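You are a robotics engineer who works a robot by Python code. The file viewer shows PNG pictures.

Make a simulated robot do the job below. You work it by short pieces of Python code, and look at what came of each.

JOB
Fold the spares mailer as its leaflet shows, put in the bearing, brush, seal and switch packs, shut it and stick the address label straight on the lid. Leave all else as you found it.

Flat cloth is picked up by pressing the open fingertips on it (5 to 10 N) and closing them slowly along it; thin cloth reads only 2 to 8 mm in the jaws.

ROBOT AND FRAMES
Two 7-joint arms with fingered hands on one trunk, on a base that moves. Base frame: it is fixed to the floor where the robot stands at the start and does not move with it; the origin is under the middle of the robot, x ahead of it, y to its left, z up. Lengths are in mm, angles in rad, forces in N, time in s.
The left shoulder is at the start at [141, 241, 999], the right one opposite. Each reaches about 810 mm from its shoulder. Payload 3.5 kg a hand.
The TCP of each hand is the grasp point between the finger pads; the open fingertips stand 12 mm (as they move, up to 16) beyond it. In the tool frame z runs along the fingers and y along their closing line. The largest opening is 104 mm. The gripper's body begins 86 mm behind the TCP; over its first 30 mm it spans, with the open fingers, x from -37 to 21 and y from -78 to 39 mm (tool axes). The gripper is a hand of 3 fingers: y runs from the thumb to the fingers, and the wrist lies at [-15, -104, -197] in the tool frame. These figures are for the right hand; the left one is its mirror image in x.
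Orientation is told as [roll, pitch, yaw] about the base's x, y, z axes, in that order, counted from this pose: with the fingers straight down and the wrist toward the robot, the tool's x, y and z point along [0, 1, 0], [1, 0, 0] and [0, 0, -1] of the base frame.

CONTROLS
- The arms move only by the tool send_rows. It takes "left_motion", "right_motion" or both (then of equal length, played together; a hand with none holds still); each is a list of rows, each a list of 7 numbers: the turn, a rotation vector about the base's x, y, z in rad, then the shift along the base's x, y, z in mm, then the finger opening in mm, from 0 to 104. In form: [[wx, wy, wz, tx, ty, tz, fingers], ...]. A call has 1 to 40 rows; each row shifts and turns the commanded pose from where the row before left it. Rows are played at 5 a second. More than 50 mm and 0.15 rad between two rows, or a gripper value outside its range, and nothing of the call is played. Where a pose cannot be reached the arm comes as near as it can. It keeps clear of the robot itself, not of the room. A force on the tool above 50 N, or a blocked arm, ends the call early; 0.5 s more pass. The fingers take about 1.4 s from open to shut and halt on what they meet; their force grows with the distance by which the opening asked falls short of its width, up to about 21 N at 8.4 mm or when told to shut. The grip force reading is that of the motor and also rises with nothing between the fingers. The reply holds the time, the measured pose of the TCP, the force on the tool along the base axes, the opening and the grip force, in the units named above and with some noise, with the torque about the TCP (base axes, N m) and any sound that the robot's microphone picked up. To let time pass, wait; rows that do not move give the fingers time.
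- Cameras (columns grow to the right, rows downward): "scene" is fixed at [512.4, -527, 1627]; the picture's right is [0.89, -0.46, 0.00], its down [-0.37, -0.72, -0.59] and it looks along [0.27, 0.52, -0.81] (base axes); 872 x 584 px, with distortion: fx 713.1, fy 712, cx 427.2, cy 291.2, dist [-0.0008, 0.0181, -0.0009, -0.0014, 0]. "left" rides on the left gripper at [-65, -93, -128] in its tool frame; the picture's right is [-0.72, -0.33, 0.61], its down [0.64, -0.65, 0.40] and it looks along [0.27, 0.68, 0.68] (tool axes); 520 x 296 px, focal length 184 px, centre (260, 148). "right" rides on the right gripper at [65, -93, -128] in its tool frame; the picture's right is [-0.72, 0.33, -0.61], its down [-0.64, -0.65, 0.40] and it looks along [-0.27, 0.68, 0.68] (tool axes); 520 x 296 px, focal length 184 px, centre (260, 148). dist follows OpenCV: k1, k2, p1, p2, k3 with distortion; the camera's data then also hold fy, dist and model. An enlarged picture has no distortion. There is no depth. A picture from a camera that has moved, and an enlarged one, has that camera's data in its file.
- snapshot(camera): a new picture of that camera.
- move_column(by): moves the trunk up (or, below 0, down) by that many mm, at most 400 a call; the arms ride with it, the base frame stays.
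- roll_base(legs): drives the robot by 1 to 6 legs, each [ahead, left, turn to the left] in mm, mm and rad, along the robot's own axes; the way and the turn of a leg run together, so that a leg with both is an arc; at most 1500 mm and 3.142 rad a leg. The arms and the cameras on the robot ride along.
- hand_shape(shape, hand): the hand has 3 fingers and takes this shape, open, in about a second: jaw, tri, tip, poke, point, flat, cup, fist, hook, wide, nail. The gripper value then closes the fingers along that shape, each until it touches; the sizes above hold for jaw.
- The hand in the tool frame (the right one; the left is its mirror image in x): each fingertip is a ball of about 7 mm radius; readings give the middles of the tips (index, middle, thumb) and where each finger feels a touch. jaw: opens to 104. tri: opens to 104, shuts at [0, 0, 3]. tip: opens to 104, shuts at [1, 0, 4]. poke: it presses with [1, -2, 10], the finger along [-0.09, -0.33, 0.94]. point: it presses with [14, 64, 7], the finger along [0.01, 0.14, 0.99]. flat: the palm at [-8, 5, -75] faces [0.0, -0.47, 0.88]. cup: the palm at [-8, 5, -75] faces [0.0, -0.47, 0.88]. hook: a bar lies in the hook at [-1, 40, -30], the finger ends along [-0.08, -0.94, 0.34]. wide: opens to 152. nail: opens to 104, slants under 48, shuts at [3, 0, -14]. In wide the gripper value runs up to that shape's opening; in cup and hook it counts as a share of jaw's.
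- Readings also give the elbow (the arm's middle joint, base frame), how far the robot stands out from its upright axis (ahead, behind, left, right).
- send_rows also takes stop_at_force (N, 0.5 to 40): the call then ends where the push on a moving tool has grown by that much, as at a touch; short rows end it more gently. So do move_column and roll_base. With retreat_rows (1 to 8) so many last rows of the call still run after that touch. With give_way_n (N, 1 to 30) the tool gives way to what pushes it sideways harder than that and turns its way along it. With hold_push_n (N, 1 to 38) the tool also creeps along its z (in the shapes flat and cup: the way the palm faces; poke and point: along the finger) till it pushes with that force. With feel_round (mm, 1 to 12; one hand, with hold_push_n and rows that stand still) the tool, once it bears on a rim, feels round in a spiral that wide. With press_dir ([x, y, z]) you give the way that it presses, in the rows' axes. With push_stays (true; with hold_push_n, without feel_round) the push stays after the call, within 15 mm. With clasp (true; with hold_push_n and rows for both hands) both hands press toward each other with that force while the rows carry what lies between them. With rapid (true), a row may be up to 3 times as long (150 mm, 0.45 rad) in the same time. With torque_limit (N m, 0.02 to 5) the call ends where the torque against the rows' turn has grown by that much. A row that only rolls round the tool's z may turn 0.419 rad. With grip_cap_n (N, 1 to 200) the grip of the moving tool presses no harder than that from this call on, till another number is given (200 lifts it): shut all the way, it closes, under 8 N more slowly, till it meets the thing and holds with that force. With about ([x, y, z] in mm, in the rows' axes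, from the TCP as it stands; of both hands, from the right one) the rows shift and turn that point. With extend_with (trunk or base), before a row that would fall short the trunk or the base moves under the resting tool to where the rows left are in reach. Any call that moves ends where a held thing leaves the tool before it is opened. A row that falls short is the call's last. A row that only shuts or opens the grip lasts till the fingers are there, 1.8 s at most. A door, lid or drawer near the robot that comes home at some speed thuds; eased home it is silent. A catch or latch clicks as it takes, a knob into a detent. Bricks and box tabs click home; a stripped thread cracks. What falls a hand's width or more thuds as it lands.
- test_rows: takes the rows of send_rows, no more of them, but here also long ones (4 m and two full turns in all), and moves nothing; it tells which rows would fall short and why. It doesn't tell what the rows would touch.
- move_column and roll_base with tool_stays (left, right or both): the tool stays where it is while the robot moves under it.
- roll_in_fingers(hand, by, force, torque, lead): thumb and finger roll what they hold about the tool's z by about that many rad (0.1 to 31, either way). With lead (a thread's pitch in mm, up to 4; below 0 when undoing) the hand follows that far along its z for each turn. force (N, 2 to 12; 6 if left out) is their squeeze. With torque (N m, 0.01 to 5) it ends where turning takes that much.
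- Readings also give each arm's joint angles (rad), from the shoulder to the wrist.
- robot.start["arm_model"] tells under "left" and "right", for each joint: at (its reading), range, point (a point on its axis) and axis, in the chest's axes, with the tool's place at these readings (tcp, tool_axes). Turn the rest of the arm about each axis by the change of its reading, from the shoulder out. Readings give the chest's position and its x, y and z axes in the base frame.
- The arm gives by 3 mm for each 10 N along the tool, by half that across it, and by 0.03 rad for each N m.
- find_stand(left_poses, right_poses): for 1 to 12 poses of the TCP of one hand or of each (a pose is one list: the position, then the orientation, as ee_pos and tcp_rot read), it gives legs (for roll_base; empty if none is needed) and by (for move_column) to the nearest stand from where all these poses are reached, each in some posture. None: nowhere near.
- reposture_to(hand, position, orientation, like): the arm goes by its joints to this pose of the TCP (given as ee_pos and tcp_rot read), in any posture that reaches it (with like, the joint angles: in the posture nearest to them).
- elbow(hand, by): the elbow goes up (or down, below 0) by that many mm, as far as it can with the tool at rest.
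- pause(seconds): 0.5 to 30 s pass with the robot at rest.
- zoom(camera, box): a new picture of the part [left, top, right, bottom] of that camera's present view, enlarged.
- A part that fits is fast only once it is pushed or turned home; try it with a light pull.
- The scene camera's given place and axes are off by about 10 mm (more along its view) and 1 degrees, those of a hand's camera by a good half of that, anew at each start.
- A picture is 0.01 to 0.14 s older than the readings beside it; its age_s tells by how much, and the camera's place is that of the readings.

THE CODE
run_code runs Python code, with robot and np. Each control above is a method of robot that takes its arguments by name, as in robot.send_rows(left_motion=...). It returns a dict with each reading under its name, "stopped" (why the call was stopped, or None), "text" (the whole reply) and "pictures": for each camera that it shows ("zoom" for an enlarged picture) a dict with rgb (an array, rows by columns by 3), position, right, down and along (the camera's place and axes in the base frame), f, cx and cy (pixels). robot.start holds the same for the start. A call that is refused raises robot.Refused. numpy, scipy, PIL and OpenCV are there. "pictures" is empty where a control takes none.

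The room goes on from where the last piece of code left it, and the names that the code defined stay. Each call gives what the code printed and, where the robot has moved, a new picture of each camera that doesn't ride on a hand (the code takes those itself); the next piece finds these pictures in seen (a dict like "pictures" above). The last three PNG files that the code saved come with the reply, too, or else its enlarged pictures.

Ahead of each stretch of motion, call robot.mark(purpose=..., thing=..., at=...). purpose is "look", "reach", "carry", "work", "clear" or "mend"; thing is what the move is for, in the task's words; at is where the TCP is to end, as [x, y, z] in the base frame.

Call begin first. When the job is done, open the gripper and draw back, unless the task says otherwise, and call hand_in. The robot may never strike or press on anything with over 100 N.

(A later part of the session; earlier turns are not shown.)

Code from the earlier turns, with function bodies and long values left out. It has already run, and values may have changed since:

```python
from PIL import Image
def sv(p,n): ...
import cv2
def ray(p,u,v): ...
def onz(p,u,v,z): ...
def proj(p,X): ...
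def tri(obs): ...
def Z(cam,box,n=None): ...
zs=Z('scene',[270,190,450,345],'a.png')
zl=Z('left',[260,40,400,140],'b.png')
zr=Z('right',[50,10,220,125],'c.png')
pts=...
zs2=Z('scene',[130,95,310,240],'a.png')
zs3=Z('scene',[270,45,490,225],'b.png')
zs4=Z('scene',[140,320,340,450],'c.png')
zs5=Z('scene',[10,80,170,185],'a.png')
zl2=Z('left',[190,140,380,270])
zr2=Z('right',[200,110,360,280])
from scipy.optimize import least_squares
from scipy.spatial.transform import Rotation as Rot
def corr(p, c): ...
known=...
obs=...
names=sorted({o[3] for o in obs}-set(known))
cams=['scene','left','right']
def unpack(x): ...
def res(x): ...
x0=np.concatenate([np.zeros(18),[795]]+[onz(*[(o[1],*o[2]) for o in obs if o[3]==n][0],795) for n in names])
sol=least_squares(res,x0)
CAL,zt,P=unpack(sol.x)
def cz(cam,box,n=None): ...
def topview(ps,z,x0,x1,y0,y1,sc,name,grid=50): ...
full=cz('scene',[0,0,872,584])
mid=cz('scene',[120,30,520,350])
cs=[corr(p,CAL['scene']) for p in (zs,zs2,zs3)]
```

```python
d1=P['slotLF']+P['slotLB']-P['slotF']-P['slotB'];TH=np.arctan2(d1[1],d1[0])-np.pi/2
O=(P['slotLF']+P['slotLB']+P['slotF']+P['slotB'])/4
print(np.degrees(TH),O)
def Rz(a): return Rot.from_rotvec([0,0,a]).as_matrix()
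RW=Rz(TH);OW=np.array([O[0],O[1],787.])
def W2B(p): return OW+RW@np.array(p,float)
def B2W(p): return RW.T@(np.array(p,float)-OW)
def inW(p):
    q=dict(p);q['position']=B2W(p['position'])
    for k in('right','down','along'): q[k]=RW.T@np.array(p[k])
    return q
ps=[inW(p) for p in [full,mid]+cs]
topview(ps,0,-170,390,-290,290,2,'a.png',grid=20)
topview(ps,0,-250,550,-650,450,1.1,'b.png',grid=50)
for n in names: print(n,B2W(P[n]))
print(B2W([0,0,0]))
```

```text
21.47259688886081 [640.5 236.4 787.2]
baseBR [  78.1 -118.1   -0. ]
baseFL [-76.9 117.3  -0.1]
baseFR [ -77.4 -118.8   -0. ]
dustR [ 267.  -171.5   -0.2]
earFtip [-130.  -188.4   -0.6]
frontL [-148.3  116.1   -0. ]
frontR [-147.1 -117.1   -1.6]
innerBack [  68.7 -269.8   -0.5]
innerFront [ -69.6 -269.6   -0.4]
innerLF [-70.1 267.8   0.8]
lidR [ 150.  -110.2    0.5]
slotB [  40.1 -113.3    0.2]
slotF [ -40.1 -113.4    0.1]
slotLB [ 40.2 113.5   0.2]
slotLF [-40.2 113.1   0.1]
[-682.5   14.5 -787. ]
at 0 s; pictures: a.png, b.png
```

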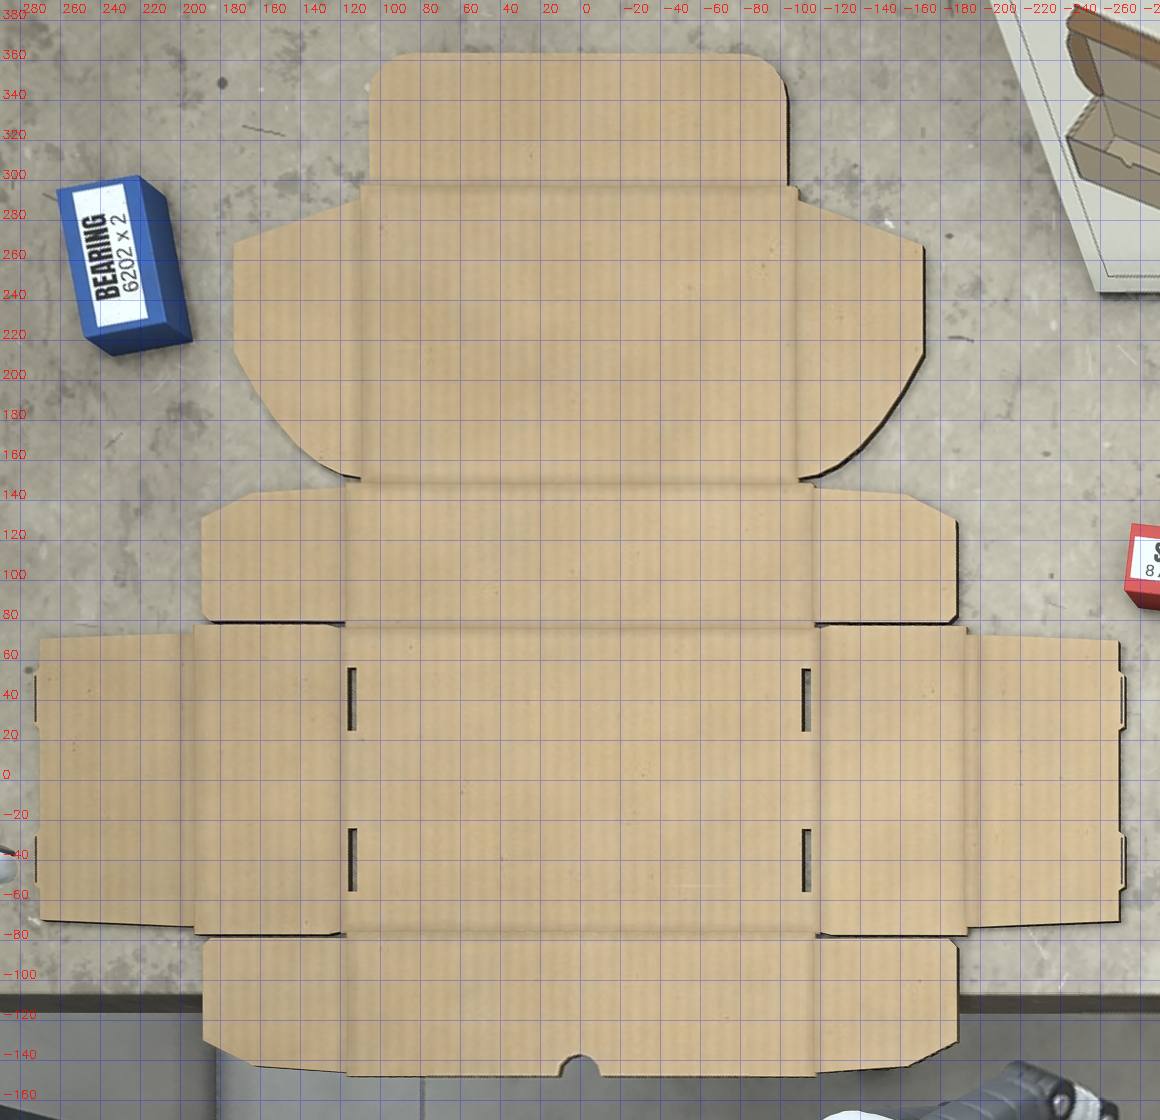

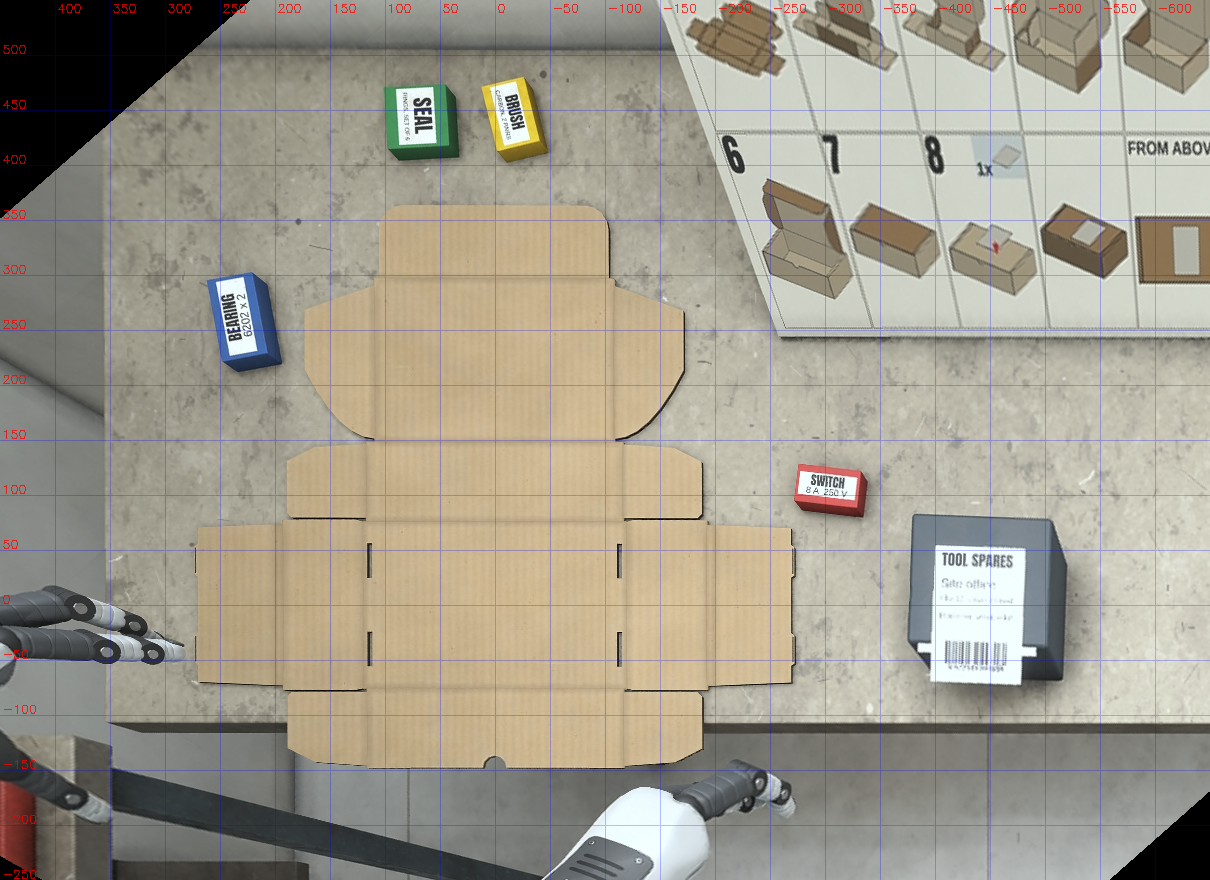

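```python
def planeview(ps,o,ex,ey,a0,a1,b0,b1,sc,name,grid=20):
    # picture right = ex, down = ey
    W=int((a1-a0)*sc);H=int((b1-b0)*sc)
    A,B=np.meshgrid(a0+(np.arange(W)+.5)/sc,b0+(np.arange(H)+.5)/sc);out=np.zeros((H,W,3),np.uint8)
    X=np.array(o,float)+A[...,None]*np.array(ex,float)+B[...,None]*np.array(ey,float)
    for p in ps:
        D=X-p['position'];a=D@p['along']
        u=p['cx']+p['f']*(D@p['right'])/a;v=p['cy']+p.get('fy',p['f'])*(D@p['down'])/a
        im=cv2.remap(np.ascontiguousarray(p['rgb']),u.astype('f4'),v.astype('f4'),cv2.INTER_LINEAR)
        m=(u>1)&(v>1)&(u<p['rgb'].shape[1]-2)&(v<p['rgb'].shape[0]-2)&(a>0);out[m]=im[m]
    if grid:
        o_=out.copy()
        for x in range(int(np.ceil(b0/grid))*grid,int(b1),grid):
            r=int((x-b0)*sc);cv2.line(o_,(0,r),(W,r),(0,0,255),1);cv2.putText(out,str(x),(2,r-2),0,.4,(255,0,0),1)
        for y in range(int(np.ceil(a0/grid))*grid,int(a1),grid):
            c=int((y-a0)*sc);cv2.line(o_,(c,0),(c,H),(0,0,255),1);cv2.putText(out,str(y),(c+2,12),0,.4,(255,0,0),1)
        out=cv2.addWeighted(o_,.25,out,.75,0)
    Image.fromarray(out).save(name);return out
h1=cz('scene',[0,20,200,190]);h2=cz('scene',[0,270,340,500])
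planeview([h1],[437.8,226.7-6,1015.1],[1,0,0],[0,0,-1],-180,100,-230,30,3.5,'a.png')
planeview([full,h2],[487.9,-218.2-11,1070.9],[1,0,0],[0,0,-1],-240,100,-330,30,2.6,'b.png')
print(proj(full,[343.9,161.9,1143.4]),proj(full,[396.2,-153.5,1201.2]))
Z('scene',[0,270,340,584],'c.png');
```

```text
[-30.5 124. ] [ 57.  303.6]
at 0 s; pictures: a.png, b.png, c.png
```

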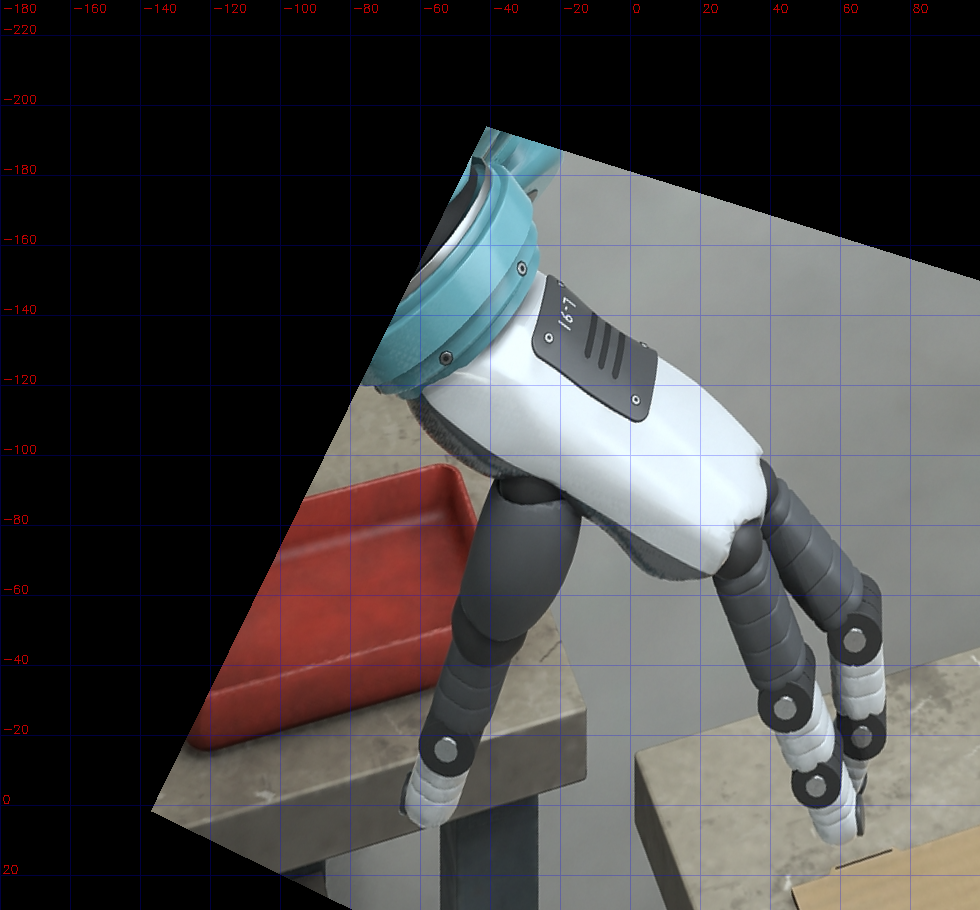

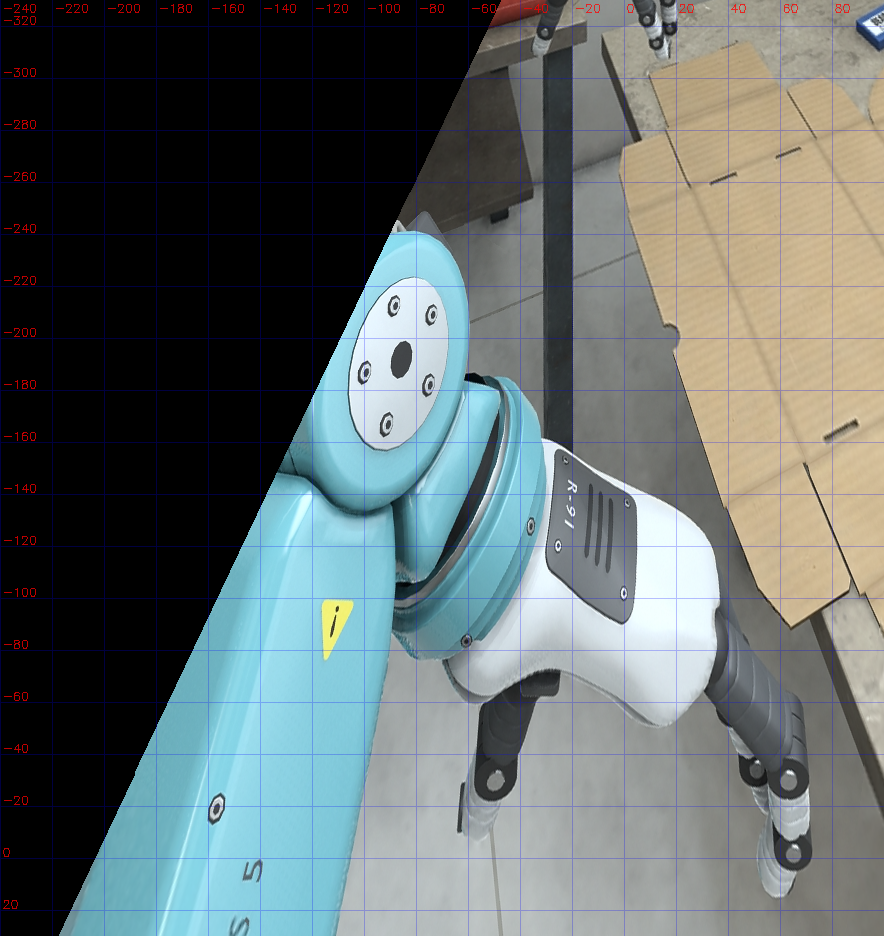

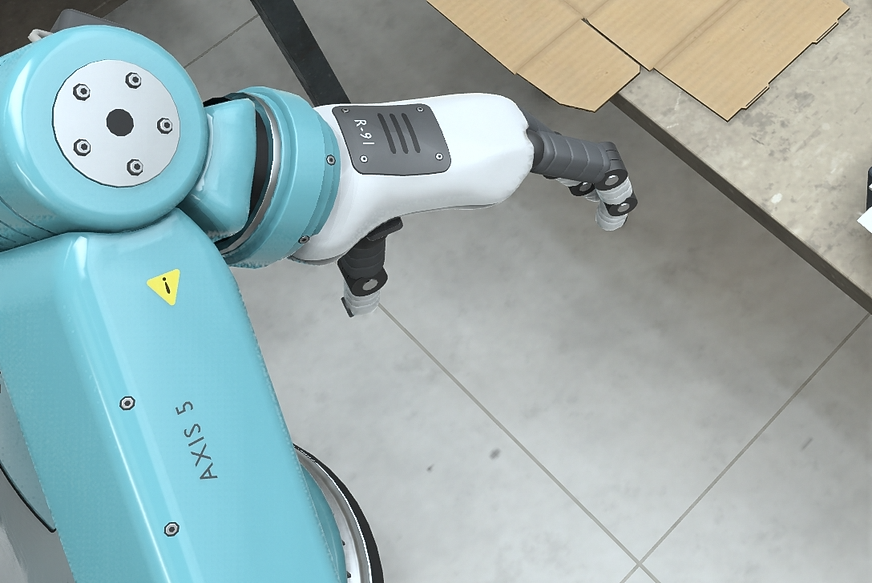

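```python
import time
r=robot.test_rows(left_motion=[[0,0,0,100,0,-150,104]])
print(r)
print([m for m in dir(robot) if not m.startswith('_')])
r=robot.find_stand(right_poses=[list(W2B([440,-20,10]))+[0,0,TH]],left_poses=[list(W2B([440,65,10]))+[0,0,TH]])
print(r)
```

```text
{'stopped': None, 'text': 'every row is in reach\nleft fingertips at the last pose, as now bent (base frame): [[595.0, 220.0, 862.0], [596.0, 237.0, 861.0], [478.0, 226.0, 863.0]]', 'every row is in reach': '', 'left fingertips at the last pose, as now bent (base frame)': [[595.0, 220.0, 862.0], [596.0, 237.0, 861.0], [478.0, 226.0, 863.0]], 'pictures': {}}
['Refused', 'start']
{'stopped': None, 'text': 'legs: None\nby: None', 'legs': None, 'by': None, 'pictures': {}}
at 0 s; pictures: scene
```

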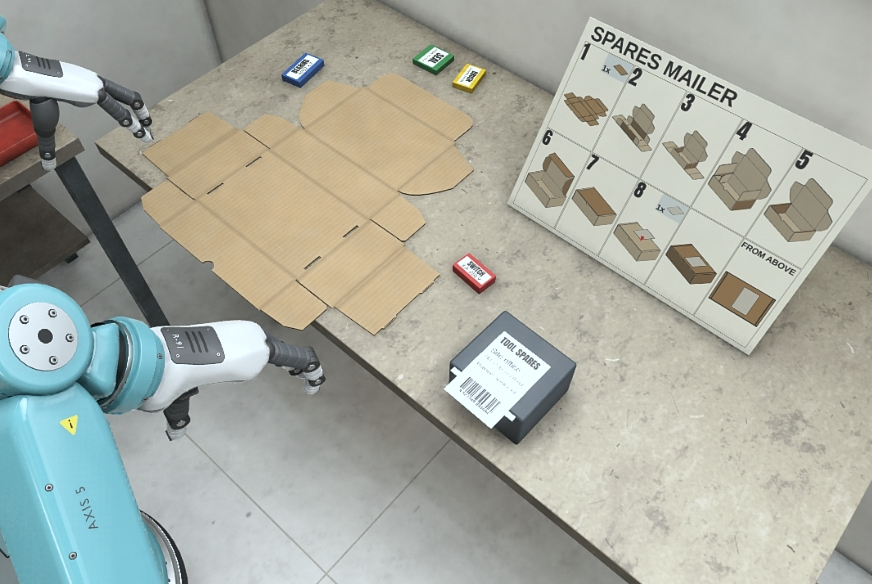

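```python
AM=robot.start['arm_model']
def rv(v): return Rot.from_rotvec(v).as_matrix()
def unit(v): v=np.array(v,float);return v/np.linalg.norm(v)
def rod(a,t):
    K=np.array([[0,-a[2],a[1]],[a[2],0,-a[0]],[-a[1],a[0],0]]);return np.eye(3)+np.sin(t)*K+(1-np.cos(t))*K@K
MD={h:dict(at=np.array(AM[h]['at']),rg=np.array(AM[h]['range']),pt=np.array(AM[h]['point']),ax=np.array([unit(a) for a in AM[h]['axis']]),tcp=np.array(AM[h]['tcp']),R=Rot.from_matrix(np.array(AM[h]['tool_axes']).T).as_matrix()) for h in AM}
def fk(h,q,ch):
    m=MD[h];R=ch[1].copy();t=ch[0].copy();Ps=[];As=[]
    for i in range(7):
        p=R@m['pt'][i]+t;a=R@m['ax'][i];Ps.append(p);As.append(a)
        Ri=rod(a,q[i]-m['at'][i]);R=Ri@R;t=Ri@(t-p)+p
    return R@m['tcp']+t,R@m['R'],np.array(Ps),np.array(As)
R0=np.array([[0,1,0],[1,0,0],[0,0,-1.]]).T
def rpy2R(r): return Rot.from_euler('xyz',r).as_matrix()@R0
def R2rpy(R): return Rot.from_matrix(R@R0.T).as_euler('xyz')
def chest(r): return np.array(r['chest position'],float),Rot.from_matrix(np.array(r['chest axes']).T).as_matrix()
st=robot.start
for h in('left','right'):
    p,R,Ps,As=fk(h,np.array(st[h+'_joint angles']),chest(st));print(p,st[h+'_ee_pos'],R2rpy(R).round(3).tolist(),Ps[3],st[h+'_elbow'],R.T@(Ps[5]-p))
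def ik(h,p,R,ch,q0,it=60,center=0.15):
    q=np.array(q0,float);rg=MD[h]['rg'];mid=rg.mean(1);hw=(rg[:,1]-rg[:,0])/2
    for k in range(it):
        pp,RR,Ps,As=fk(h,q,ch)
        e=np.concatenate([(p-pp)/200,Rot.from_matrix(R@RR.T).as_rotvec()])
        J=np.vstack([np.cross(As,pp-Ps).T/200,As.T])
        Jp=J.T@np.linalg.inv(J@J.T+1e-3*np.eye(6))
        g=-((q-mid)/hw)**5/hw*center*(k<it-8)
        dq=Jp@e+(np.eye(7)-Jp@J)@g
        dq*=min(1,.3/max(1e-9,abs(dq).max()));q=np.clip(q+dq,rg[:,0],rg[:,1])
    pp,RR,Ps,As=fk(h,q,ch)
    return q,np.linalg.norm(p-pp)+200*np.linalg.norm(Rot.from_matrix(R@RR.T).as_rotvec()),np.minimum(q-rg[:,0],rg[:,1]-q).min(),Ps
def ori(z,y):
    z=unit(z);y=np.array(y,float);y=unit(y-z*(y@z));return np.array([np.cross(y,z),y,z]).T
def chestW(D,Y=0,z=1005.6,bow=0.3466,ahead=120.,yaw=0):
    return np.array([-D,Y,0])+Rz(yaw)@np.array([ahead,0,z-787]),Rz(yaw)@rv([0,bow,0])
d2r=np.pi/180
def Ry(a): return rv([0,a,0])
def Rx(a): return rv([a,0,0])
def Epose(a,psi,y=-40,hx=77,r=202):
    Rr=Ry(a*d2r);return np.array([hx,y,-1.5])+Rr@np.array([-r,0,0]),Rr@ori([np.cos(psi*d2r),np.sin(psi*d2r),0],[0,0,1])
for D in(450,520,580):
  for psi in(0,30,50):
    q=np.array(st['right_joint angles']);out=[]
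    for a in(90,60,30,0,30,60,90,120,135):
        q,e,m,Ps=ik('right',*Epose(a,psi),chestW(D),q);out.append((a,round(e),round(m,2),Ps[3].round().astype(int).tolist()))
    print(D,psi,out[3:])
```

```text
[ 436.9  226.6 1014.9] [437.8, 226.7, 1015.1] [0.0, 0.001, 0.0] [ 325.9  474.2 1056.8] [327.3, 472.0, 1057.8] [  15.  -104.4 -197.3]
[ 488.9 -218.8 1071.5] [487.9, -218.2, 1070.9] [-0.001, 0.001, -0.0] [ 343.8 -445.8 1090.7] [343.5, -445.9, 1091.0] [ -15.1 -104.4 -197.2]
450 0 [(0, 483, np.float64(0.0), [-47, -101, 264]), (30, 121, np.float64(0.0), [-154, -97, 427]), (60, 19, np.float64(0.0), [-95, -274, 421]), (90, 0, np.float64(0.41), [-65, -330, 364]), (120, 0, np.float64(0.27), [-29, -217, 319]), (135, 60, np.float64(0.1), [-34, -145, 286])]
450 30 [(0, 0, np.float64(0.38), [-263, -419, -28]), (30, 210, np.float64(0.0), [-308, -432, -23]), (60, 168, np.float64(0.0), [-47, -361, 127]), (90, 0, np.float64(0.39), [-53, -398, 234]), (120, 0, np.float64(0.48), [-24, -324, 262]), (135, 11, np.float64(0.0), [-24, -173, 280])]
450 50 [(0, 0, np.float64(0.37), [-245, -456, 9]), (30, 193, np.float64(0.0), [-272, -499, 59]), (60, 276, np.float64(0.0), [-179, -501, 132]), (90, 0, np.float64(0.27), [-84, -439, 180]), (120, 0, np.float64(0.68), [-39, -374, 206]), (135, 0, np.float64(0.54), [-17, -312, 218])]
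520 0 [(0, 531, np.float64(0.0), [-110, -105, 206]), (30, 91, np.float64(0.0), [-166, -101, 373]), (60, 0, np.float64(0.11), [-140, -310, 382]), (90, 0, np.float64(0.47), [-120, -314, 347]), (120, 45, np.float64(0.29), [-99, -183, 306]), (135, 129, np.float64(0.2), [-91, -195, 286])]
520 30 [(0, 0, np.float64(0.43), [-296, -418, -19]), (30, 153, np.float64(0.0), [-302, -422, -18]), (60, 49, np.float64(0.0), [-132, -375, 104]), (90, 0, np.float64(0.53), [-110, -375, 216]), (120, 0, np.float64(0.4), [-86, -225, 279]), (135, 81, np.float64(0.32), [-81, -233, 255])]
520 50 [(0, 0, np.float64(0.43), [-293, -450, 11]), (30, 93, np.float64(0.0), [-302, -479, 43]), (60, 55, np.float64(0.0), [-196, -463, 123]), (90, 0, np.float64(0.55), [-140, -423, 188]), (120, 0, np.float64(0.66), [-89, -318, 226]), (135, 35, np.float64(0.34), [-80, -243, 241])]
580 0 [(0, 530, np.float64(0.0), [-171, -108, 175]), (30, 42, np.float64(0.0), [-223, -104, 372]), (60, 0, np.float64(0.27), [-189, -327, 355]), (90, 0, np.float64(0.53), [-167, -289, 332]), (120, 96, np.float64(0.11), [-165, -151, 298]), (135, 180, np.float64(0.11), [-157, -161, 281])]
580 30 [(0, 0, np.float64(0.52), [-332, -412, -13]), (30, 56, np.float64(0.0), [-314, -418, 2]), (60, 0, np.float64(0.12), [-196, -390, 116]), (90, 0, np.float64(0.61), [-159, -351, 219]), (120, 60, np.float64(0.34), [-145, -220, 272]), (135, 147, np.float64(0.32), [-141, -228, 253])]
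580 50 [(0, 0, np.float64(0.51), [-511, -268, -82]), (30, 0, np.float64(0.03), [-397, -419, -29]), (60, 0, np.float64(0.14), [-246, -433, 84]), (90, 0, np.float64(0.82), [-179, -386, 171]), (120, 19, np.float64(0.34), [-141, -240, 254]), (135, 99, np.float64(0.34), [-139, -242, 234])]
at 0 s; pictures: none, as the robot has not moved
```

```python
for x,z in[(700,1400),(700,1700),(800,1300),(880,1200),(880,900),(900,700),(950,700),(700,400),(1000,800)]:
    # hand horizontal, flange pointing ahead
    R=ori([0.8,0,-0.6],[0.6,0,0.8])
    r=robot.find_stand(right_poses=[[x,-240,z]+list(R2rpy(R))])
    dr=Rot.from_matrix(R@rpy2R(st['right_tcp_rot']).T).as_rotvec()
    t=robot.test_rows(right_motion=[list(dr)+list(np.array([x,-240,z])-st['right_ee_pos'])+[104]])
    print(x,z,r['legs'],r['by'],'|',t['text'].split('right fingertips')[0])
```

```text
700 1400 [[75.0, 0.0, 0.0]] 100.0 | every row is in reach

700 1700 [[75.0, 0.0, 0.0]] 500.0 | right hand would fall short: row 1 (row 1: joint 1 at its end (1 is at the shoulder); short by 333.0 mm and 0.471 rad; the last pose is in reach with the trunk moved by 450.0 mm; with extend_with the robot looks for a place from which the rows are in reach)

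800 1300 [[75.0, 0.0, 0.0]] 100.0 | every row is in reach

880 1200 [[150.0, 0.0, 0.0]] 0.0 | every row is in reach

880 900 [[75.0, 0.0, 0.0]] 0.0 | every row is in reach

900 700 [[75.0, 0.0, 0.0]] -100.0 | right hand would fall short: row 1 (row 1: the arm is stretched; short by 18.0 mm and 0.035 rad; the last pose is in reach with the trunk moved by -100.0 mm; with extend_with the robot looks for a place from which the rows are in reach)

950 700 [[150.0, 0.0, 0.0]] -100.0 | right hand would fall short: row 1 (row 1: the arm is stretched; short by 68.0 mm and 0.105 rad; the last pose is in reach with the trunk moved by -100.0 mm; with extend_with the robot looks for a place from which the rows are in reach)

700 400 [[225.0, 0.0, 0.0]] -100.0 | right hand would fall short: row 1 (row 1: the arm is stretched; short by 63.0 mm and 0.087 rad; the last pose is in reach with the trunk moved by -100.0 mm; with extend_with the robot looks for a place from which the rows are in reach)

1000 800 [[150.0, 0.0, 0.0]] -100.0 | right hand would fall short: row 1 (row 1: the arm is stretched; short by 80.0 mm and 0.122 rad; no clear posture reaches the last pose from here; it does with the base 200.0 mm ahead and 0.0 to the left; with extend_with the robot looks for a place from which the rows are in reach)
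at 0 s; pictures: scene
```

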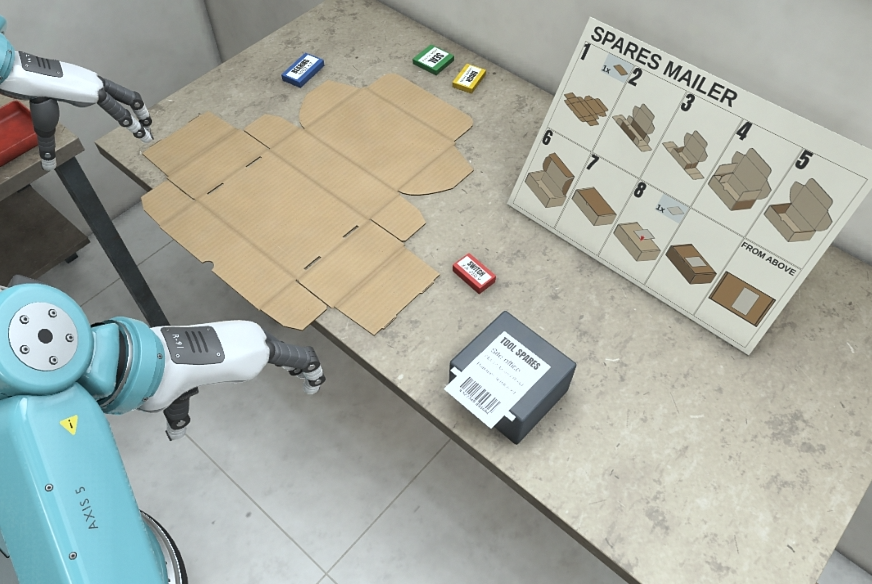

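```python
import re
R=ori([0.8,0,-0.6],[0.6,0,0.8]);dr=Rot.from_matrix(R@rpy2R(st['right_tcp_rot']).T).as_rotvec()
def probe(x,z):
    t=robot.test_rows(right_motion=[list(dr)+list(np.array([x,-225,z])-st['right_ee_pos'])+[104]])['text']
    m=re.search(r'trunk moved by (-?[\d.]+)',t)
    return 0. if t.startswith('every') else (float(m.group(1)) if m else None)
t0=time.time()
for z in(800,1000,1200,1300,1400,1500,1650):
    lo,hi=700,1100;b=probe(lo,z)
    for k in range(6):
        x=(lo+hi)/2;r=probe(x,z)
        if r is None: hi=x
        else: lo=x;b=r
    print(z,lo,b,round(time.time()-t0))
```

```text
800 987.5 -100.0 4
1000 975.0 -100.0 7
1200 893.75 0.0 9
1300 1006.25 150.0 13
1400 1087.5 300.0 17
1500 1093.75 150.0 23
1650 1093.75 300.0 28
at 0 s; pictures: scene
```

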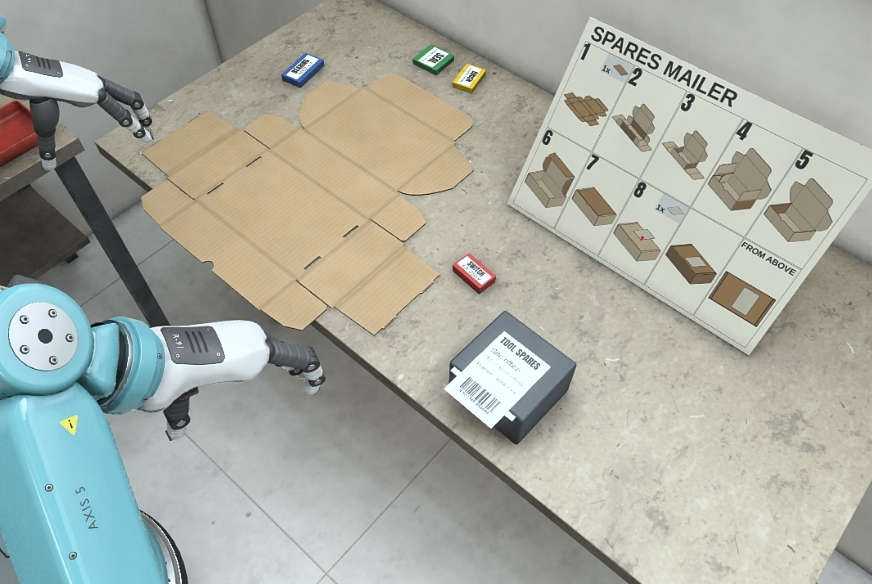

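```python
def probe(x,z):
    t=robot.test_rows(right_motion=[list(dr)+list(np.array([x,-225,z])-st['right_ee_pos'])+[104]])['text']
    m=re.search(r'last pose is in reach with the trunk moved by (-?[\d.]+)',t)
    return 0. if t.startswith('every') else (float(m.group(1)) if m else None)
print(robot.test_rows(right_motion=[list(dr)+list(np.array([1090,-225,1500])-st['right_ee_pos'])+[104]])['text'])
for z in(1200,1300,1400,1500,1650):
    lo,hi=700,1100;b=probe(lo,z)
    for k in range(6):
        x=(lo+hi)/2;r=probe(x,z)
        if r is None: hi=x
        else: lo=x;b=r
    print(z,lo,b)
```

```text
right hand would fall short: row 1 (row 1: the arm is stretched; short by 428.0 mm and 0.524 rad; no clear posture reaches the last pose from here; it does with the base 450.0 mm ahead and 0.0 to the left and the trunk moved by 150.0; with extend_with the robot looks for a place from which the rows are in reach)
right fingertips at the last pose, as now bent (base frame): [[1128.0, -220.0, 1545.0], [1129.0, -237.0, 1546.0], [1057.0, -226.0, 1452.0]]
1200 893.75 0.0
1300 850.0 100.0
1400 831.25 300.0
1500 825.0 500.0
1650 818.75 600.0
at 0 s; pictures: scene
```

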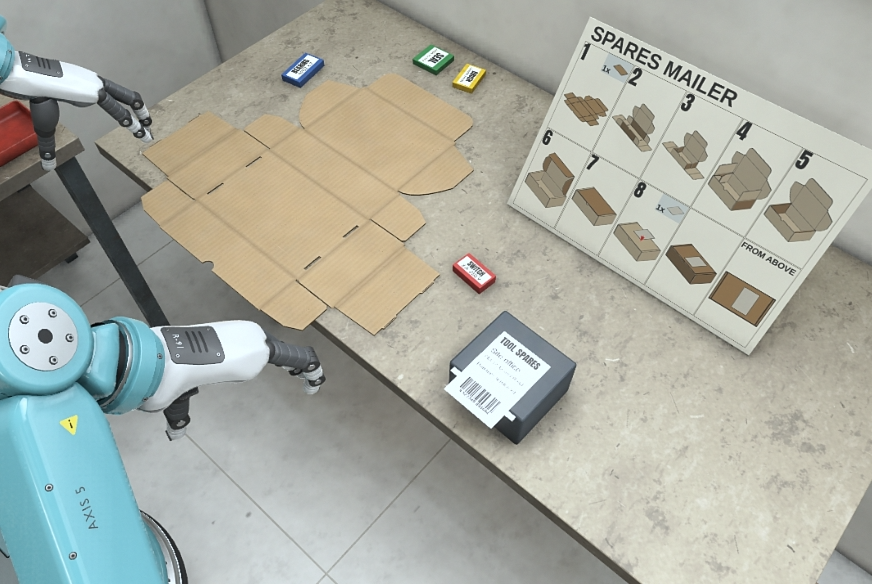

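```python
def mir(p,R):
    M=np.diag([1,-1,1.]);return M@p,M@R@np.diag([-1,1,1.])
BX=-58
def paths(psi):
    Pp={}
    Pp['front']=('right',[Epose(a,psi,-40,-77,48) for a in(20,40,60,90,120,135)]+[(np.array([-60,-40,260.]),Epose(120,psi)[1]),(np.array([-77+BX,-40,48.]),Epose(90,psi)[1])])
    def dust(a,ps=20):
        Rr=Ry(-a*d2r);return np.array([77+BX,150,0])+Rr@np.array([160,0,0]),Rr@ori([np.sin(ps*d2r),-np.cos(ps*d2r),0],[0,0,-1])
    Pp['dust']=('left',[(np.array([170,150,55.]),dust(-25)[1])]+[dust(a) for a in(30,60,90,120,130)])
    side=[(np.array([-60+BX,234,-12.]),ori([1,0,-.15],[0,-1,0])),(np.array([-50+BX,200,55.]),ori([1,0,-1],[0,-1,0])),(np.array([BX,190,130.]),ori([.3,0,-1],[0,-1,0])),(np.array([BX,116,30.]),ori([0,0,-1],[0,-1,0]))]
    Pp['sideL']=('left',side)
    Pp['earL']=('left',[(np.array([BX+86,172,35.]),ori([.3,-1,-.8],[0,0,1])),(np.array([BX+30,100,35.]),ori([.3,-1,-.8],[0,0,1])),(np.array([BX-86,172,35.]),ori([.3,-1,-.8],[0,0,1]))])
    Pp['pinL']=('left',[(np.array([BX,60,10.]),ori([.2,-.3,-1],[1,-.6,0]))])
    return Pp
def evalp(h,ps,ch):
    best=None
    for q0 in(np.array(st[h+'_joint angles']),np.array([1.,.8,-.6,1.8,.6,-.8,0])):
        q=q0;out=[]
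        for p,R in ps:
            q,e,m,Ps=ik(h,p,R,ch,q,it=40);out.append(m if e<2 else -e/100)
        if best is None or min(out)>min(best): best=out
    return best
for col,(ah,z,b) in {0:(120,1005.6,.347),100:(72,1105,.21),200:(25,1205,.07)}.items():
  for D in(520,580,640):
    s=f'col{col} D{D} '
    for psi in(0,30):
        s+=f' front{psi}:'+str([round(float(v),1) for v in evalp(*paths(psi)['front'],chestW(D,0,z,b,ah))])
    for k in('dust','sideL','earL','pinL'):
        s+=f' {k}:'+str([round(float(v),1) for v in evalp(*paths(0)[k],chestW(D,0,z,b,ah))])
    print(s)
```

```text
col0 D520  front0:[0.2, 0.0, -0.4, -1.2, -4.4, -4.9, -5.2, -1.4] front30:[0.1, -0.9, -1.9, -0.3, 0.4, 0.5, 0.4, -1.6] dust:[0.5, 0.8, 0.6, 0.4, 0.4, 0.5] sideL:[-0.5, -2.0, 0.3, 0.3] earL:[0.3, 0.4, 0.2] pinL:[-0.3]
col0 D580  front0:[0.3, 0.1, 0.0, -0.8, -2.7, -3.5, -5.0, -1.3] front30:[0.2, -0.2, -0.7, 0.2, 0.3, 0.4, 0.3, -0.3] dust:[-0.1, 0.9, 0.8, 0.4, -0.1, -0.4] sideL:[0.0, -0.5, 0.5, 0.7] earL:[0.5, 0.7, 0.3] pinL:[0.2]
col0 D640  front0:[0.3, 0.2, 0.2, -0.5, 0.1, 0.2, 0.1, 0.3] front30:[0.3, 0.1, 0.1, 0.3, 0.3, 0.4, 0.3, 0.2] dust:[-0.7, 0.8, 0.6, 0.3, -0.2, -0.6] sideL:[0.2, 0.1, 0.5, 0.6] earL:[0.6, 0.8, 0.5] pinL:[0.4]
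col100 D520  front0:[0.3, 0.3, 0.2, 0.0, -0.1, 0.2, 0.3, 0.1] front30:[0.5, 0.3, 0.1, 0.2, 0.3, 0.4, 0.4, -0.1] dust:[-0.1, -9.1, -8.6, -10.5, -10.5, -10.6] sideL:[0.3, -0.1, 0.4, 0.7] earL:[0.6, 0.8, 0.5] pinL:[0.3]
col100 D580  front0:[0.3, 0.4, 0.3, 0.1, 0.1, 0.3, 0.2, 0.3] front30:[0.5, 0.4, 0.2, 0.4, 0.4, 0.4, 0.4, 0.2] dust:[-0.7, -8.9, -9.2, -10.6, -10.4, -10.6] sideL:[0.4, 0.2, 0.6, 0.8] earL:[0.7, 0.8, 0.7] pinL:[0.5]
col100 D640  front0:[0.3, 0.5, 0.5, 0.3, 0.3, -0.3, 0.2, 0.5] front30:[0.6, 0.5, 0.4, 0.6, 0.8, 0.6, 0.5, 0.4] dust:[-1.5, -0.5, 0.7, 0.6, 0.5, 0.5] sideL:[0.6, 0.4, 0.9, 0.8] earL:[-0.2, 0.8, 0.7] pinL:[0.7]
col200 D520  front0:[0.3, 0.6, 0.5, 0.4, 0.3, 0.4, 0.3, 0.4] front30:[0.4, 0.5, 0.5, 0.5, 0.5, 0.5, 0.4, 0.4] dust:[-0.9, -0.2, 0.7, 0.6, 0.4, 0.3] sideL:[0.8, 0.4, 0.6, 1.1] earL:[-0.1, -5.8, -6.2] pinL:[0.7]
col200 D580  front0:[0.1, -0.1, 0.2, 0.3, 0.3, -0.4, 0.1, 0.5] front30:[0.4, 0.5, 0.6, 0.6, 0.6, 0.4, 0.4, 0.6] dust:[-1.7, -0.7, -0.2, -0.9, -2.7, -2.8] sideL:[1.0, 0.6, 0.8, 0.9] earL:[-0.5, 0.4, 0.9] pinL:[0.9]
col200 D640  front0:[0.5, 0.7, 0.7, 0.6, -0.2, -0.9, 0.3, 0.6] front30:[0.1, 0.5, 0.9, 0.9, 0.5, -0.5, -3.9, -11.1] dust:[-2.1, -1.4, -0.8, -0.4, -0.6, -0.8] sideL:[1.0, 0.6, 0.2, 0.2] earL:[-1.0, -0.5, 0.7] pinL:[0.9]
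at 0 s; pictures: none, as the robot has not moved
```

```python
def sub1(a,u,v):
    u=u-a*(a@u);v=v-a*(a@v);return np.arctan2(a@np.cross(u,v),u@v)
def dec3(a1,a2,a3,R):
    v=R@a3;c=a1@a2
    al=(c*(a2@a3)-a1@v)/(c*c-1);be=(c*(a1@v)-a2@a3)/(c*c-1);n=np.cross(a1,a2)
    g2=(1-al*al-be*be-2*al*be*c)/(n@n);out=[]
    g=np.sqrt(max(g2,0))
    for s in(1,-1):
        w=al*a1+be*a2+s*g*n;t2=sub1(a2,a3,w);t1=sub1(a1,w,v)
        R3=(rod(a1,t1)@rod(a2,t2)).T@R;x=np.cross(a3,a2);out.append(np.array([t1,t2,sub1(a3,x,R3@x)]))
    return out
def wrap(q,rg):
    mid=rg.mean(1);return (q-mid+np.pi)%(2*np.pi)-np.pi+mid
for h in MD:
    m=MD[h];m['S']=m['pt'][1];m['Wr']=m['pt'][5];m['wt']=m['R'].T@(m['Wr']-m['tcp'])
    m['q4']=np.linspace(.25,2.9,300);m['d4']=np.array([np.linalg.norm(m['pt'][3]+rod(m['ax'][3],q-m['at'][3])@(m['Wr']-m['pt'][3])-m['S']) for q in m['q4']])
print(MD['left']['d4'][[0,30,100,200,255]])
def allik(h,p,R,ch,sw=np.radians(np.arange(-20,130,6))):
    m=MD[h];p=ch[1].T@(p-ch[0]);R=ch[1].T@R;w=p+R@m['wt']-m['S'];d=np.linalg.norm(w)
    if d>m['d4'][0]: return [(-(d-m['d4'][0])/100,None,None,None)]
    q4=np.interp(-d,-m['d4'],m['q4']);R4=rod(m['ax'][3],q4-m['at'][3])
    w0=unit(m['pt'][3]+R4@(m['Wr']-m['pt'][3])-m['S']);e0=m['pt'][3]-m['S'];e0=unit(e0-w0*(w0@e0))
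    w1=w/d;sg=1 if h=='left' else -1
    out_=np.array([0,sg,0.]);out_=unit(out_-w1*(w1@out_)) if abs(w1[1])<.95 else unit(np.cross([0,0,1],w1))*sg
    dn=np.cross(out_,w1)*sg;res=[]
    for s in sw:
        e1=np.cos(s)*dn+np.sin(s)*out_
        Rs=np.array([w1,e1,np.cross(w1,e1)]).T@np.array([w0,e0,np.cross(w0,e0)])
        Rw=(Rs@R4).T@R@m['R'].T
        for a in dec3(*m['ax'][:3],Rs):
            for b in dec3(*m['ax'][4:],Rw):
                q=wrap(np.concatenate([m['at'][:3]+a,[q4],m['at'][4:]+b]),m['rg'])
                if q[1]>np.pi/2: continue
                mg=np.minimum(q-m['rg'][:,0],m['rg'][:,1]-q);mg[3]=min(m['rg'][3,1]-q4,(m['d4'][0]-d)/100+.1)
                res.append((mg.min(),q,ch[0]+ch[1]@(m['S']+Rs@(m['pt'][3]-m['S'])),s))
    return res
def bestik(h,p,R,ch,neg=True):
    r=[x for x in allik(h,p,R,ch) if x[1] is None or not neg or x[1][5]<0]
    return max(r,key=lambda x:x[0])
b=bestik('left',np.array(st['left_ee_pos']),R0,chest(st));print(b,fk('left',b[1],chest(st))[0])
for col,(ah,z,b) in {0:(120,1005.6,.347),100:(72,1105,.21),200:(25,1205,.07)}.items():
  for D in(500,560,620):
    s=f'col{col} D{D} ';ch=chestW(D,0,z,b,ah)
    f=lambda hp:str([round(float(bestik(hp[0],p,R,ch,False)[0]),1) for p,R in hp[1]])
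    for psi in(0,30): s+=f' front{psi}:'+f(paths(psi)['front'])
    for k in('dust','sideL','earL','pinL'): s+=f' {k}:'+f(paths(0)[k])
    print(s)
```

```text
[582.6 575.5 520.  357.1 235.8]
(np.float64(0.2015815853873968), array([ 2.5,  1.1, -1.3,  2.3,  1.7, -1.8,  1.3]), array([ 278.8,  491.8, 1099.1]), np.float64(1.4311699866353502)) [ 437.8  226.7 1015.1]
col0 D500  front0:[0.2, -0.0, -0.1, 0.1, 0.5, 0.6, 0.3, -0.0] front30:[0.1, -0.2, -0.3, -0.1, 0.3, 0.6, 0.5, -0.3] dust:[0.8, 0.8, 0.5, 0.3, 0.4, 0.4] sideL:[-0.1, -0.3, 0.2, 0.3] earL:[0.7, 0.4, 0.1] pinL:[-0.1]
col0 D560  front0:[0.3, 0.0, -0.0, 0.3, 0.7, 0.6, 0.3, 0.1] front30:[0.2, -0.1, -0.2, 0.1, 0.6, 0.8, 0.5, -0.1] dust:[0.2, 1.1, 0.7, 0.6, 0.6, 0.6] sideL:[-0.0, -0.1, 0.4, 0.6] earL:[0.9, 0.6, 0.3] pinL:[0.1]
col0 D620  front0:[0.4, 0.1, 0.1, 0.5, 0.6, 0.5, 0.3, 0.3] front30:[0.3, 0.1, 0.0, 0.3, 0.8, 0.8, 0.5, 0.1] dust:[-0.5, 0.6, 1.0, 0.8, 0.8, 0.9] sideL:[0.1, 0.1, 0.7, 0.9] earL:[0.9, 0.9, 0.5] pinL:[0.3]
col100 D500  front0:[0.6, 0.3, 0.1, 0.3, 0.7, 0.6, 0.5, 0.1] front30:[0.5, 0.2, 0.0, 0.1, 0.5, 0.8, 0.6, -0.1] dust:[0.2, 1.0, 0.8, 0.7, 0.8, 0.9] sideL:[0.3, -0.1, 0.3, 0.6] earL:[1.1, 0.8, 0.5] pinL:[0.2]
col100 D560  front0:[0.7, 0.4, 0.3, 0.5, 0.7, 0.5, 0.6, 0.3] front30:[0.6, 0.3, 0.2, 0.3, 0.8, 0.9, 0.8, 0.1] dust:[-0.5, 0.5, 0.9, 0.9, 1.0, 0.8] sideL:[0.4, 0.1, 0.6, 0.9] earL:[0.6, 1.0, 0.7] pinL:[0.4]
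col100 D620  front0:[0.7, 0.5, 0.4, 0.7, 0.6, -0.0, 0.5, 0.5] front30:[0.8, 0.5, 0.4, 0.6, 0.9, 0.5, 0.8, 0.3] dust:[-1.0, -0.2, 0.5, 0.8, 0.7, 0.6] sideL:[0.5, 0.3, 0.8, 0.9] earL:[0.1, 0.8, 0.9] pinL:[0.6]
col200 D500  front0:[0.6, 0.7, 0.5, 0.6, 0.7, 0.5, 0.6, 0.4] front30:[0.9, 0.7, 0.5, 0.5, 0.9, 0.8, 0.7, 0.3] dust:[-0.6, 0.2, 0.7, 0.8, 0.6, 0.4] sideL:[0.8, 0.3, 0.6, 1.0] earL:[0.2, 0.8, 1.0] pinL:[0.6]
col200 D560  front0:[0.6, 0.7, 0.6, 0.7, 0.6, -0.1, 0.6, 0.6] front30:[0.8, 0.8, 0.6, 0.7, 0.8, 0.4, 0.9, 0.5] dust:[-1.2, -0.4, 0.2, 0.4, 0.2, -0.1] sideL:[0.9, 0.5, 0.8, 0.8] earL:[-0.4, 0.3, 1.0] pinL:[0.8]
col200 D620  front0:[0.6, 0.7, 0.7, 0.7, 0.1, -0.7, 0.3, 0.7] front30:[0.7, 0.9, 0.8, 0.9, 0.4, -0.3, 0.8, 0.7] dust:[-1.7, -1.0, -0.4, -0.2, -0.4, -0.5] sideL:[1.1, 0.7, 1.1, 0.3] earL:[-0.9, -0.3, 0.6] pinL:[0.9]
at 0 s; pictures: none, as the robot has not moved
```

```python
c1=cz('scene',[0,90,260,340],'a.png')
c2=Z('left',[140,200,400,296]);Image.fromarray(c2['rgb']).resize((1040,592),Image.LANCZOS).save('b.png')
```

```text
at 0 s; pictures: a.png, b.png
```

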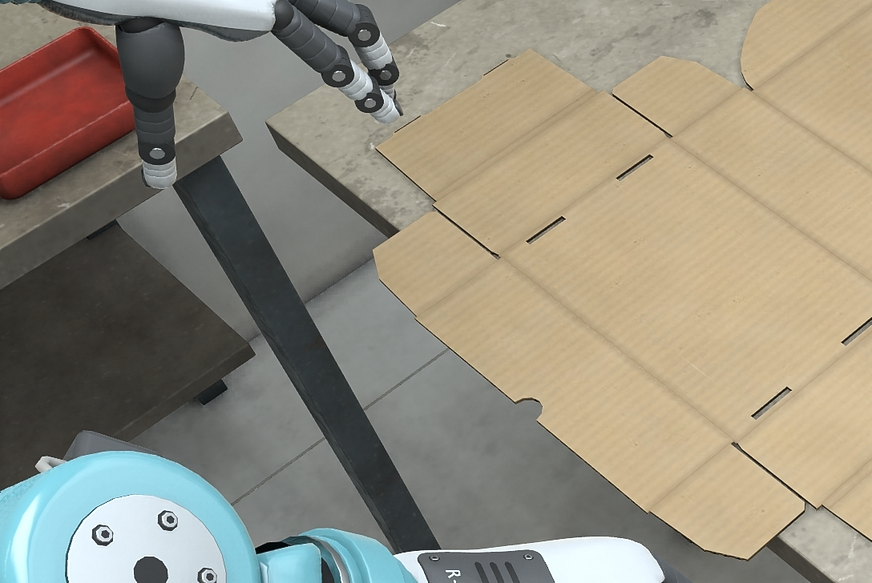

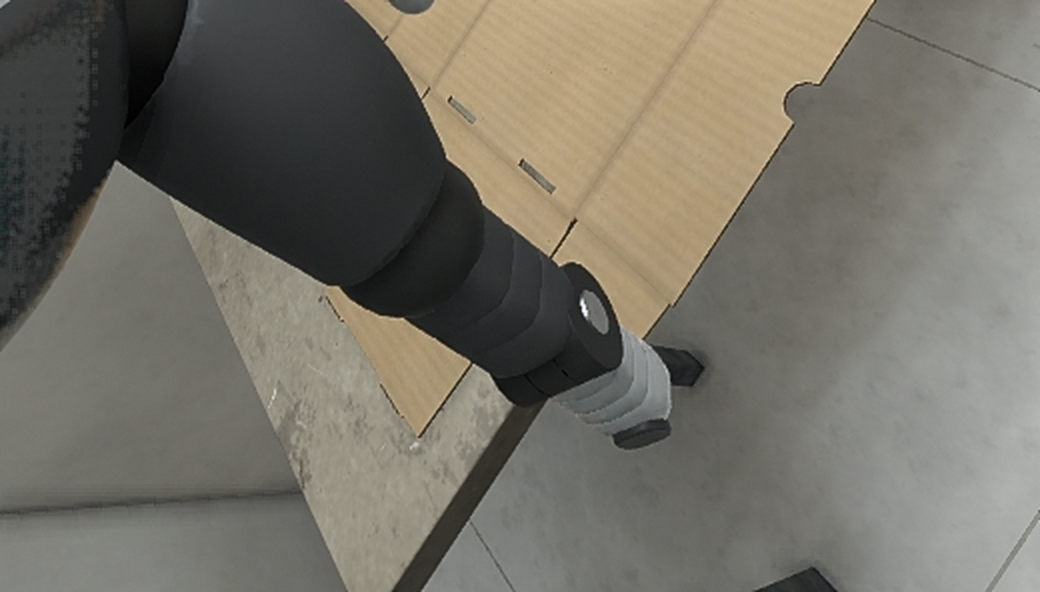

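```python
c2c=corr(c2,CAL['left'])
for uv in[(812,567),(838,592),(762,588),(703,368),(690,385)]: print(uv,B2W(onz(c2c,uv[0]/2,uv[1]/2,0)))
for z in(740,787,830,880,920): print(z,'corner',B2W(onz(c1,229,113,z)),'edge',B2W(onz(c1,0,250,z)),'leg',B2W(onz(c1,221,156,z-35)),B2W(onz(c1,174,185,z-35)))
for z in (400,200,0): print(z,B2W(onz(c1,438,548,z)),B2W(onz(c1,396,553,z)))
```

```text
(812, 567) [-128.2  405.1 -787. ]
(838, 592) [-161.6  403.2 -787. ]
(762, 588) [ -98.3  470.6 -787. ]
(703, 368) [ 102.5  317.6 -787. ]
(690, 385) [ 104.5  349.1 -787. ]
740 corner [-103.  438.  -47.] edge [-292.9  438.6  -47. ] leg [-122.6  443.9  -82. ] [-164.5  443.7  -82. ]
787 corner [-119.   379.6    0. ] edge [-298.9  380.2    0. ] leg [-137.   387.4  -35. ] [-176.8  387.2  -35. ]
830 corner [-133.7  326.2   43. ] edge [-304.4  326.8   43. ] leg [-150.2  335.7    8. ] [-188.   335.5    8. ]
880 corner [-150.8  264.1   93. ] edge [-310.8  264.6   93. ] leg [-165.6  275.6   58. ] [-201.1  275.5   58. ]
920 corner [-164.4  214.4  133. ] edge [-316.   214.9  133. ] leg [-177.9  227.6   98. ] [-211.6  227.4   98. ]
400 [-175.1  244.3 -387. ] [-202.5  267.7 -387. ]
200 [-137.4  392.7 -587. ] [-169.3  419.9 -587. ]
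0 [ -99.7  541.2 -787. ] [-136.1  572.2 -787. ]
at 0 s; pictures: none, as the robot has not moved
```

```python
ST=dict(robot.start)
def upd(r):
    for k,v in r.items():
        if k not in('pictures',): ST[k]=v
    return r
def leg_to(xw,yw,hd):
    x,y,h=ST['robot x, y, heading'];t=W2B([xw,yw,0]);d=(Rz(-h)@np.array([t[0]-x,t[1]-y,0]))[:2];a=TH+hd-h
    V=np.eye(2) if abs(a)<1e-4 else np.array([[np.sin(a)/a,-(1-np.cos(a))/a],[(1-np.cos(a))/a,np.sin(a)/a]])
    return [float(v) for v in np.linalg.solve(V,d)]+[float(a)]
lg=leg_to(-555,0,0);print(lg)
robot.mark(purpose='reach',thing='spares mailer',at=[float(v) for v in W2B([-124,-28,0])])
r=upd(robot.roll_base(legs=[lg]));print(r['text'])
r=upd(robot.move_column(by=110));print(r['text'])
```

```text
[125.52518585552431, 5.965786356676929, 0.37276751466411207]
time: 1.8
left_ee_pos: [445.3, 401.2, 1014.3]
left_tcp_rot: [0.001, -0.001, 0.376]
left_wrist_force: [0.2, -0.6, 1.0]
left_torque: [0.02, -0.01, 0.02]
left_width: 103.6
left_grip_force: 0.0
left_shape: jaw
left_fingertips: [[-6.0, 58.1, 2.6], [11.3, 58.8, 3.9], [-1.1, -58.8, 2.3]]
left_joint angles: [2.122, 0.951, -0.836, 2.314, 1.63, -2.011, 1.283]
left_elbow: [252.1, 592.3, 1055.9]
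right_ee_pos: [657.4, 6.9, 1070.7]
right_tcp_rot: [0.0, 0.0, 0.379]
right_wrist_force: [-0.4, 0.1, 1.3]
right_torque: [0.0, 0.01, 0.0]
right_width: 103.7
right_grip_force: 0.1
right_shape: jaw
right_fingertips: [[5.6, 58.3, 2.6], [-10.7, 58.4, 4.2], [0.7, -58.8, 2.1]]
right_joint angles: [2.269, 0.826, -0.956, 1.997, 1.545, -2.011, 1.103]
right_elbow: [607.2, -259.2, 1091.8]
trunk travel left (down, up): [-100.0, 654.0]
robot x, y, heading: [119.5, 30.7, 0.376]
stands out: [565.0, 240.0, 546.0, 521.0]
chest position: [236.4, 74.4, 1005.1]
chest axes: [[0.8742, 0.3467, -0.3399], [-0.3687, 0.9296, 0.0], [0.316, 0.1253, 0.9404]]
time: 3.9
left_ee_pos: [445.5, 400.6, 1123.3]
left_tcp_rot: [0.005, -0.002, 0.376]
left_wrist_force: [0.5, 0.2, -0.6]
left_torque: [-0.02, -0.03, 0.0]
left_width: 103.6
left_grip_force: 0.1
left_shape: jaw
left_fingertips: [[-6.0, 58.1, 2.6], [11.3, 58.8, 3.9], [-1.1, -58.8, 2.3]]
left_joint angles: [1.895, 0.885, -0.827, 2.192, 1.464, -2.012, 1.154]
left_elbow: [231.5, 570.9, 1152.5]
right_ee_pos: [657.5, 7.1, 1181.0]
right_tcp_rot: [-0.002, 0.004, 0.378]
right_wrist_force: [0.2, 0.2, 0.4]
right_torque: [0.02, 0.01, 0.0]
right_width: 103.7
right_grip_force: 0.0
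right_shape: jaw
right_fingertips: [[5.6, 58.3, 2.6], [-10.7, 58.4, 4.2], [0.7, -58.8, 2.1]]
right_joint angles: [2.047, 0.747, -0.92, 1.855, 1.395, -2.009, 0.977]
right_elbow: [580.8, -250.0, 1186.2]
trunk travel left (down, up): [-210.0, 544.0]
robot x, y, heading: [120.0, 30.9, 0.378]
stands out: [565.0, 240.0, 534.0, 505.0]
chest position: [194.9, 58.3, 1113.8]
chest axes: [[0.9082, 0.3606, -0.2125], [-0.3691, 0.9294, 0.0], [0.1975, 0.0784, 0.9772]]
at 4 s; pictures: scene
```

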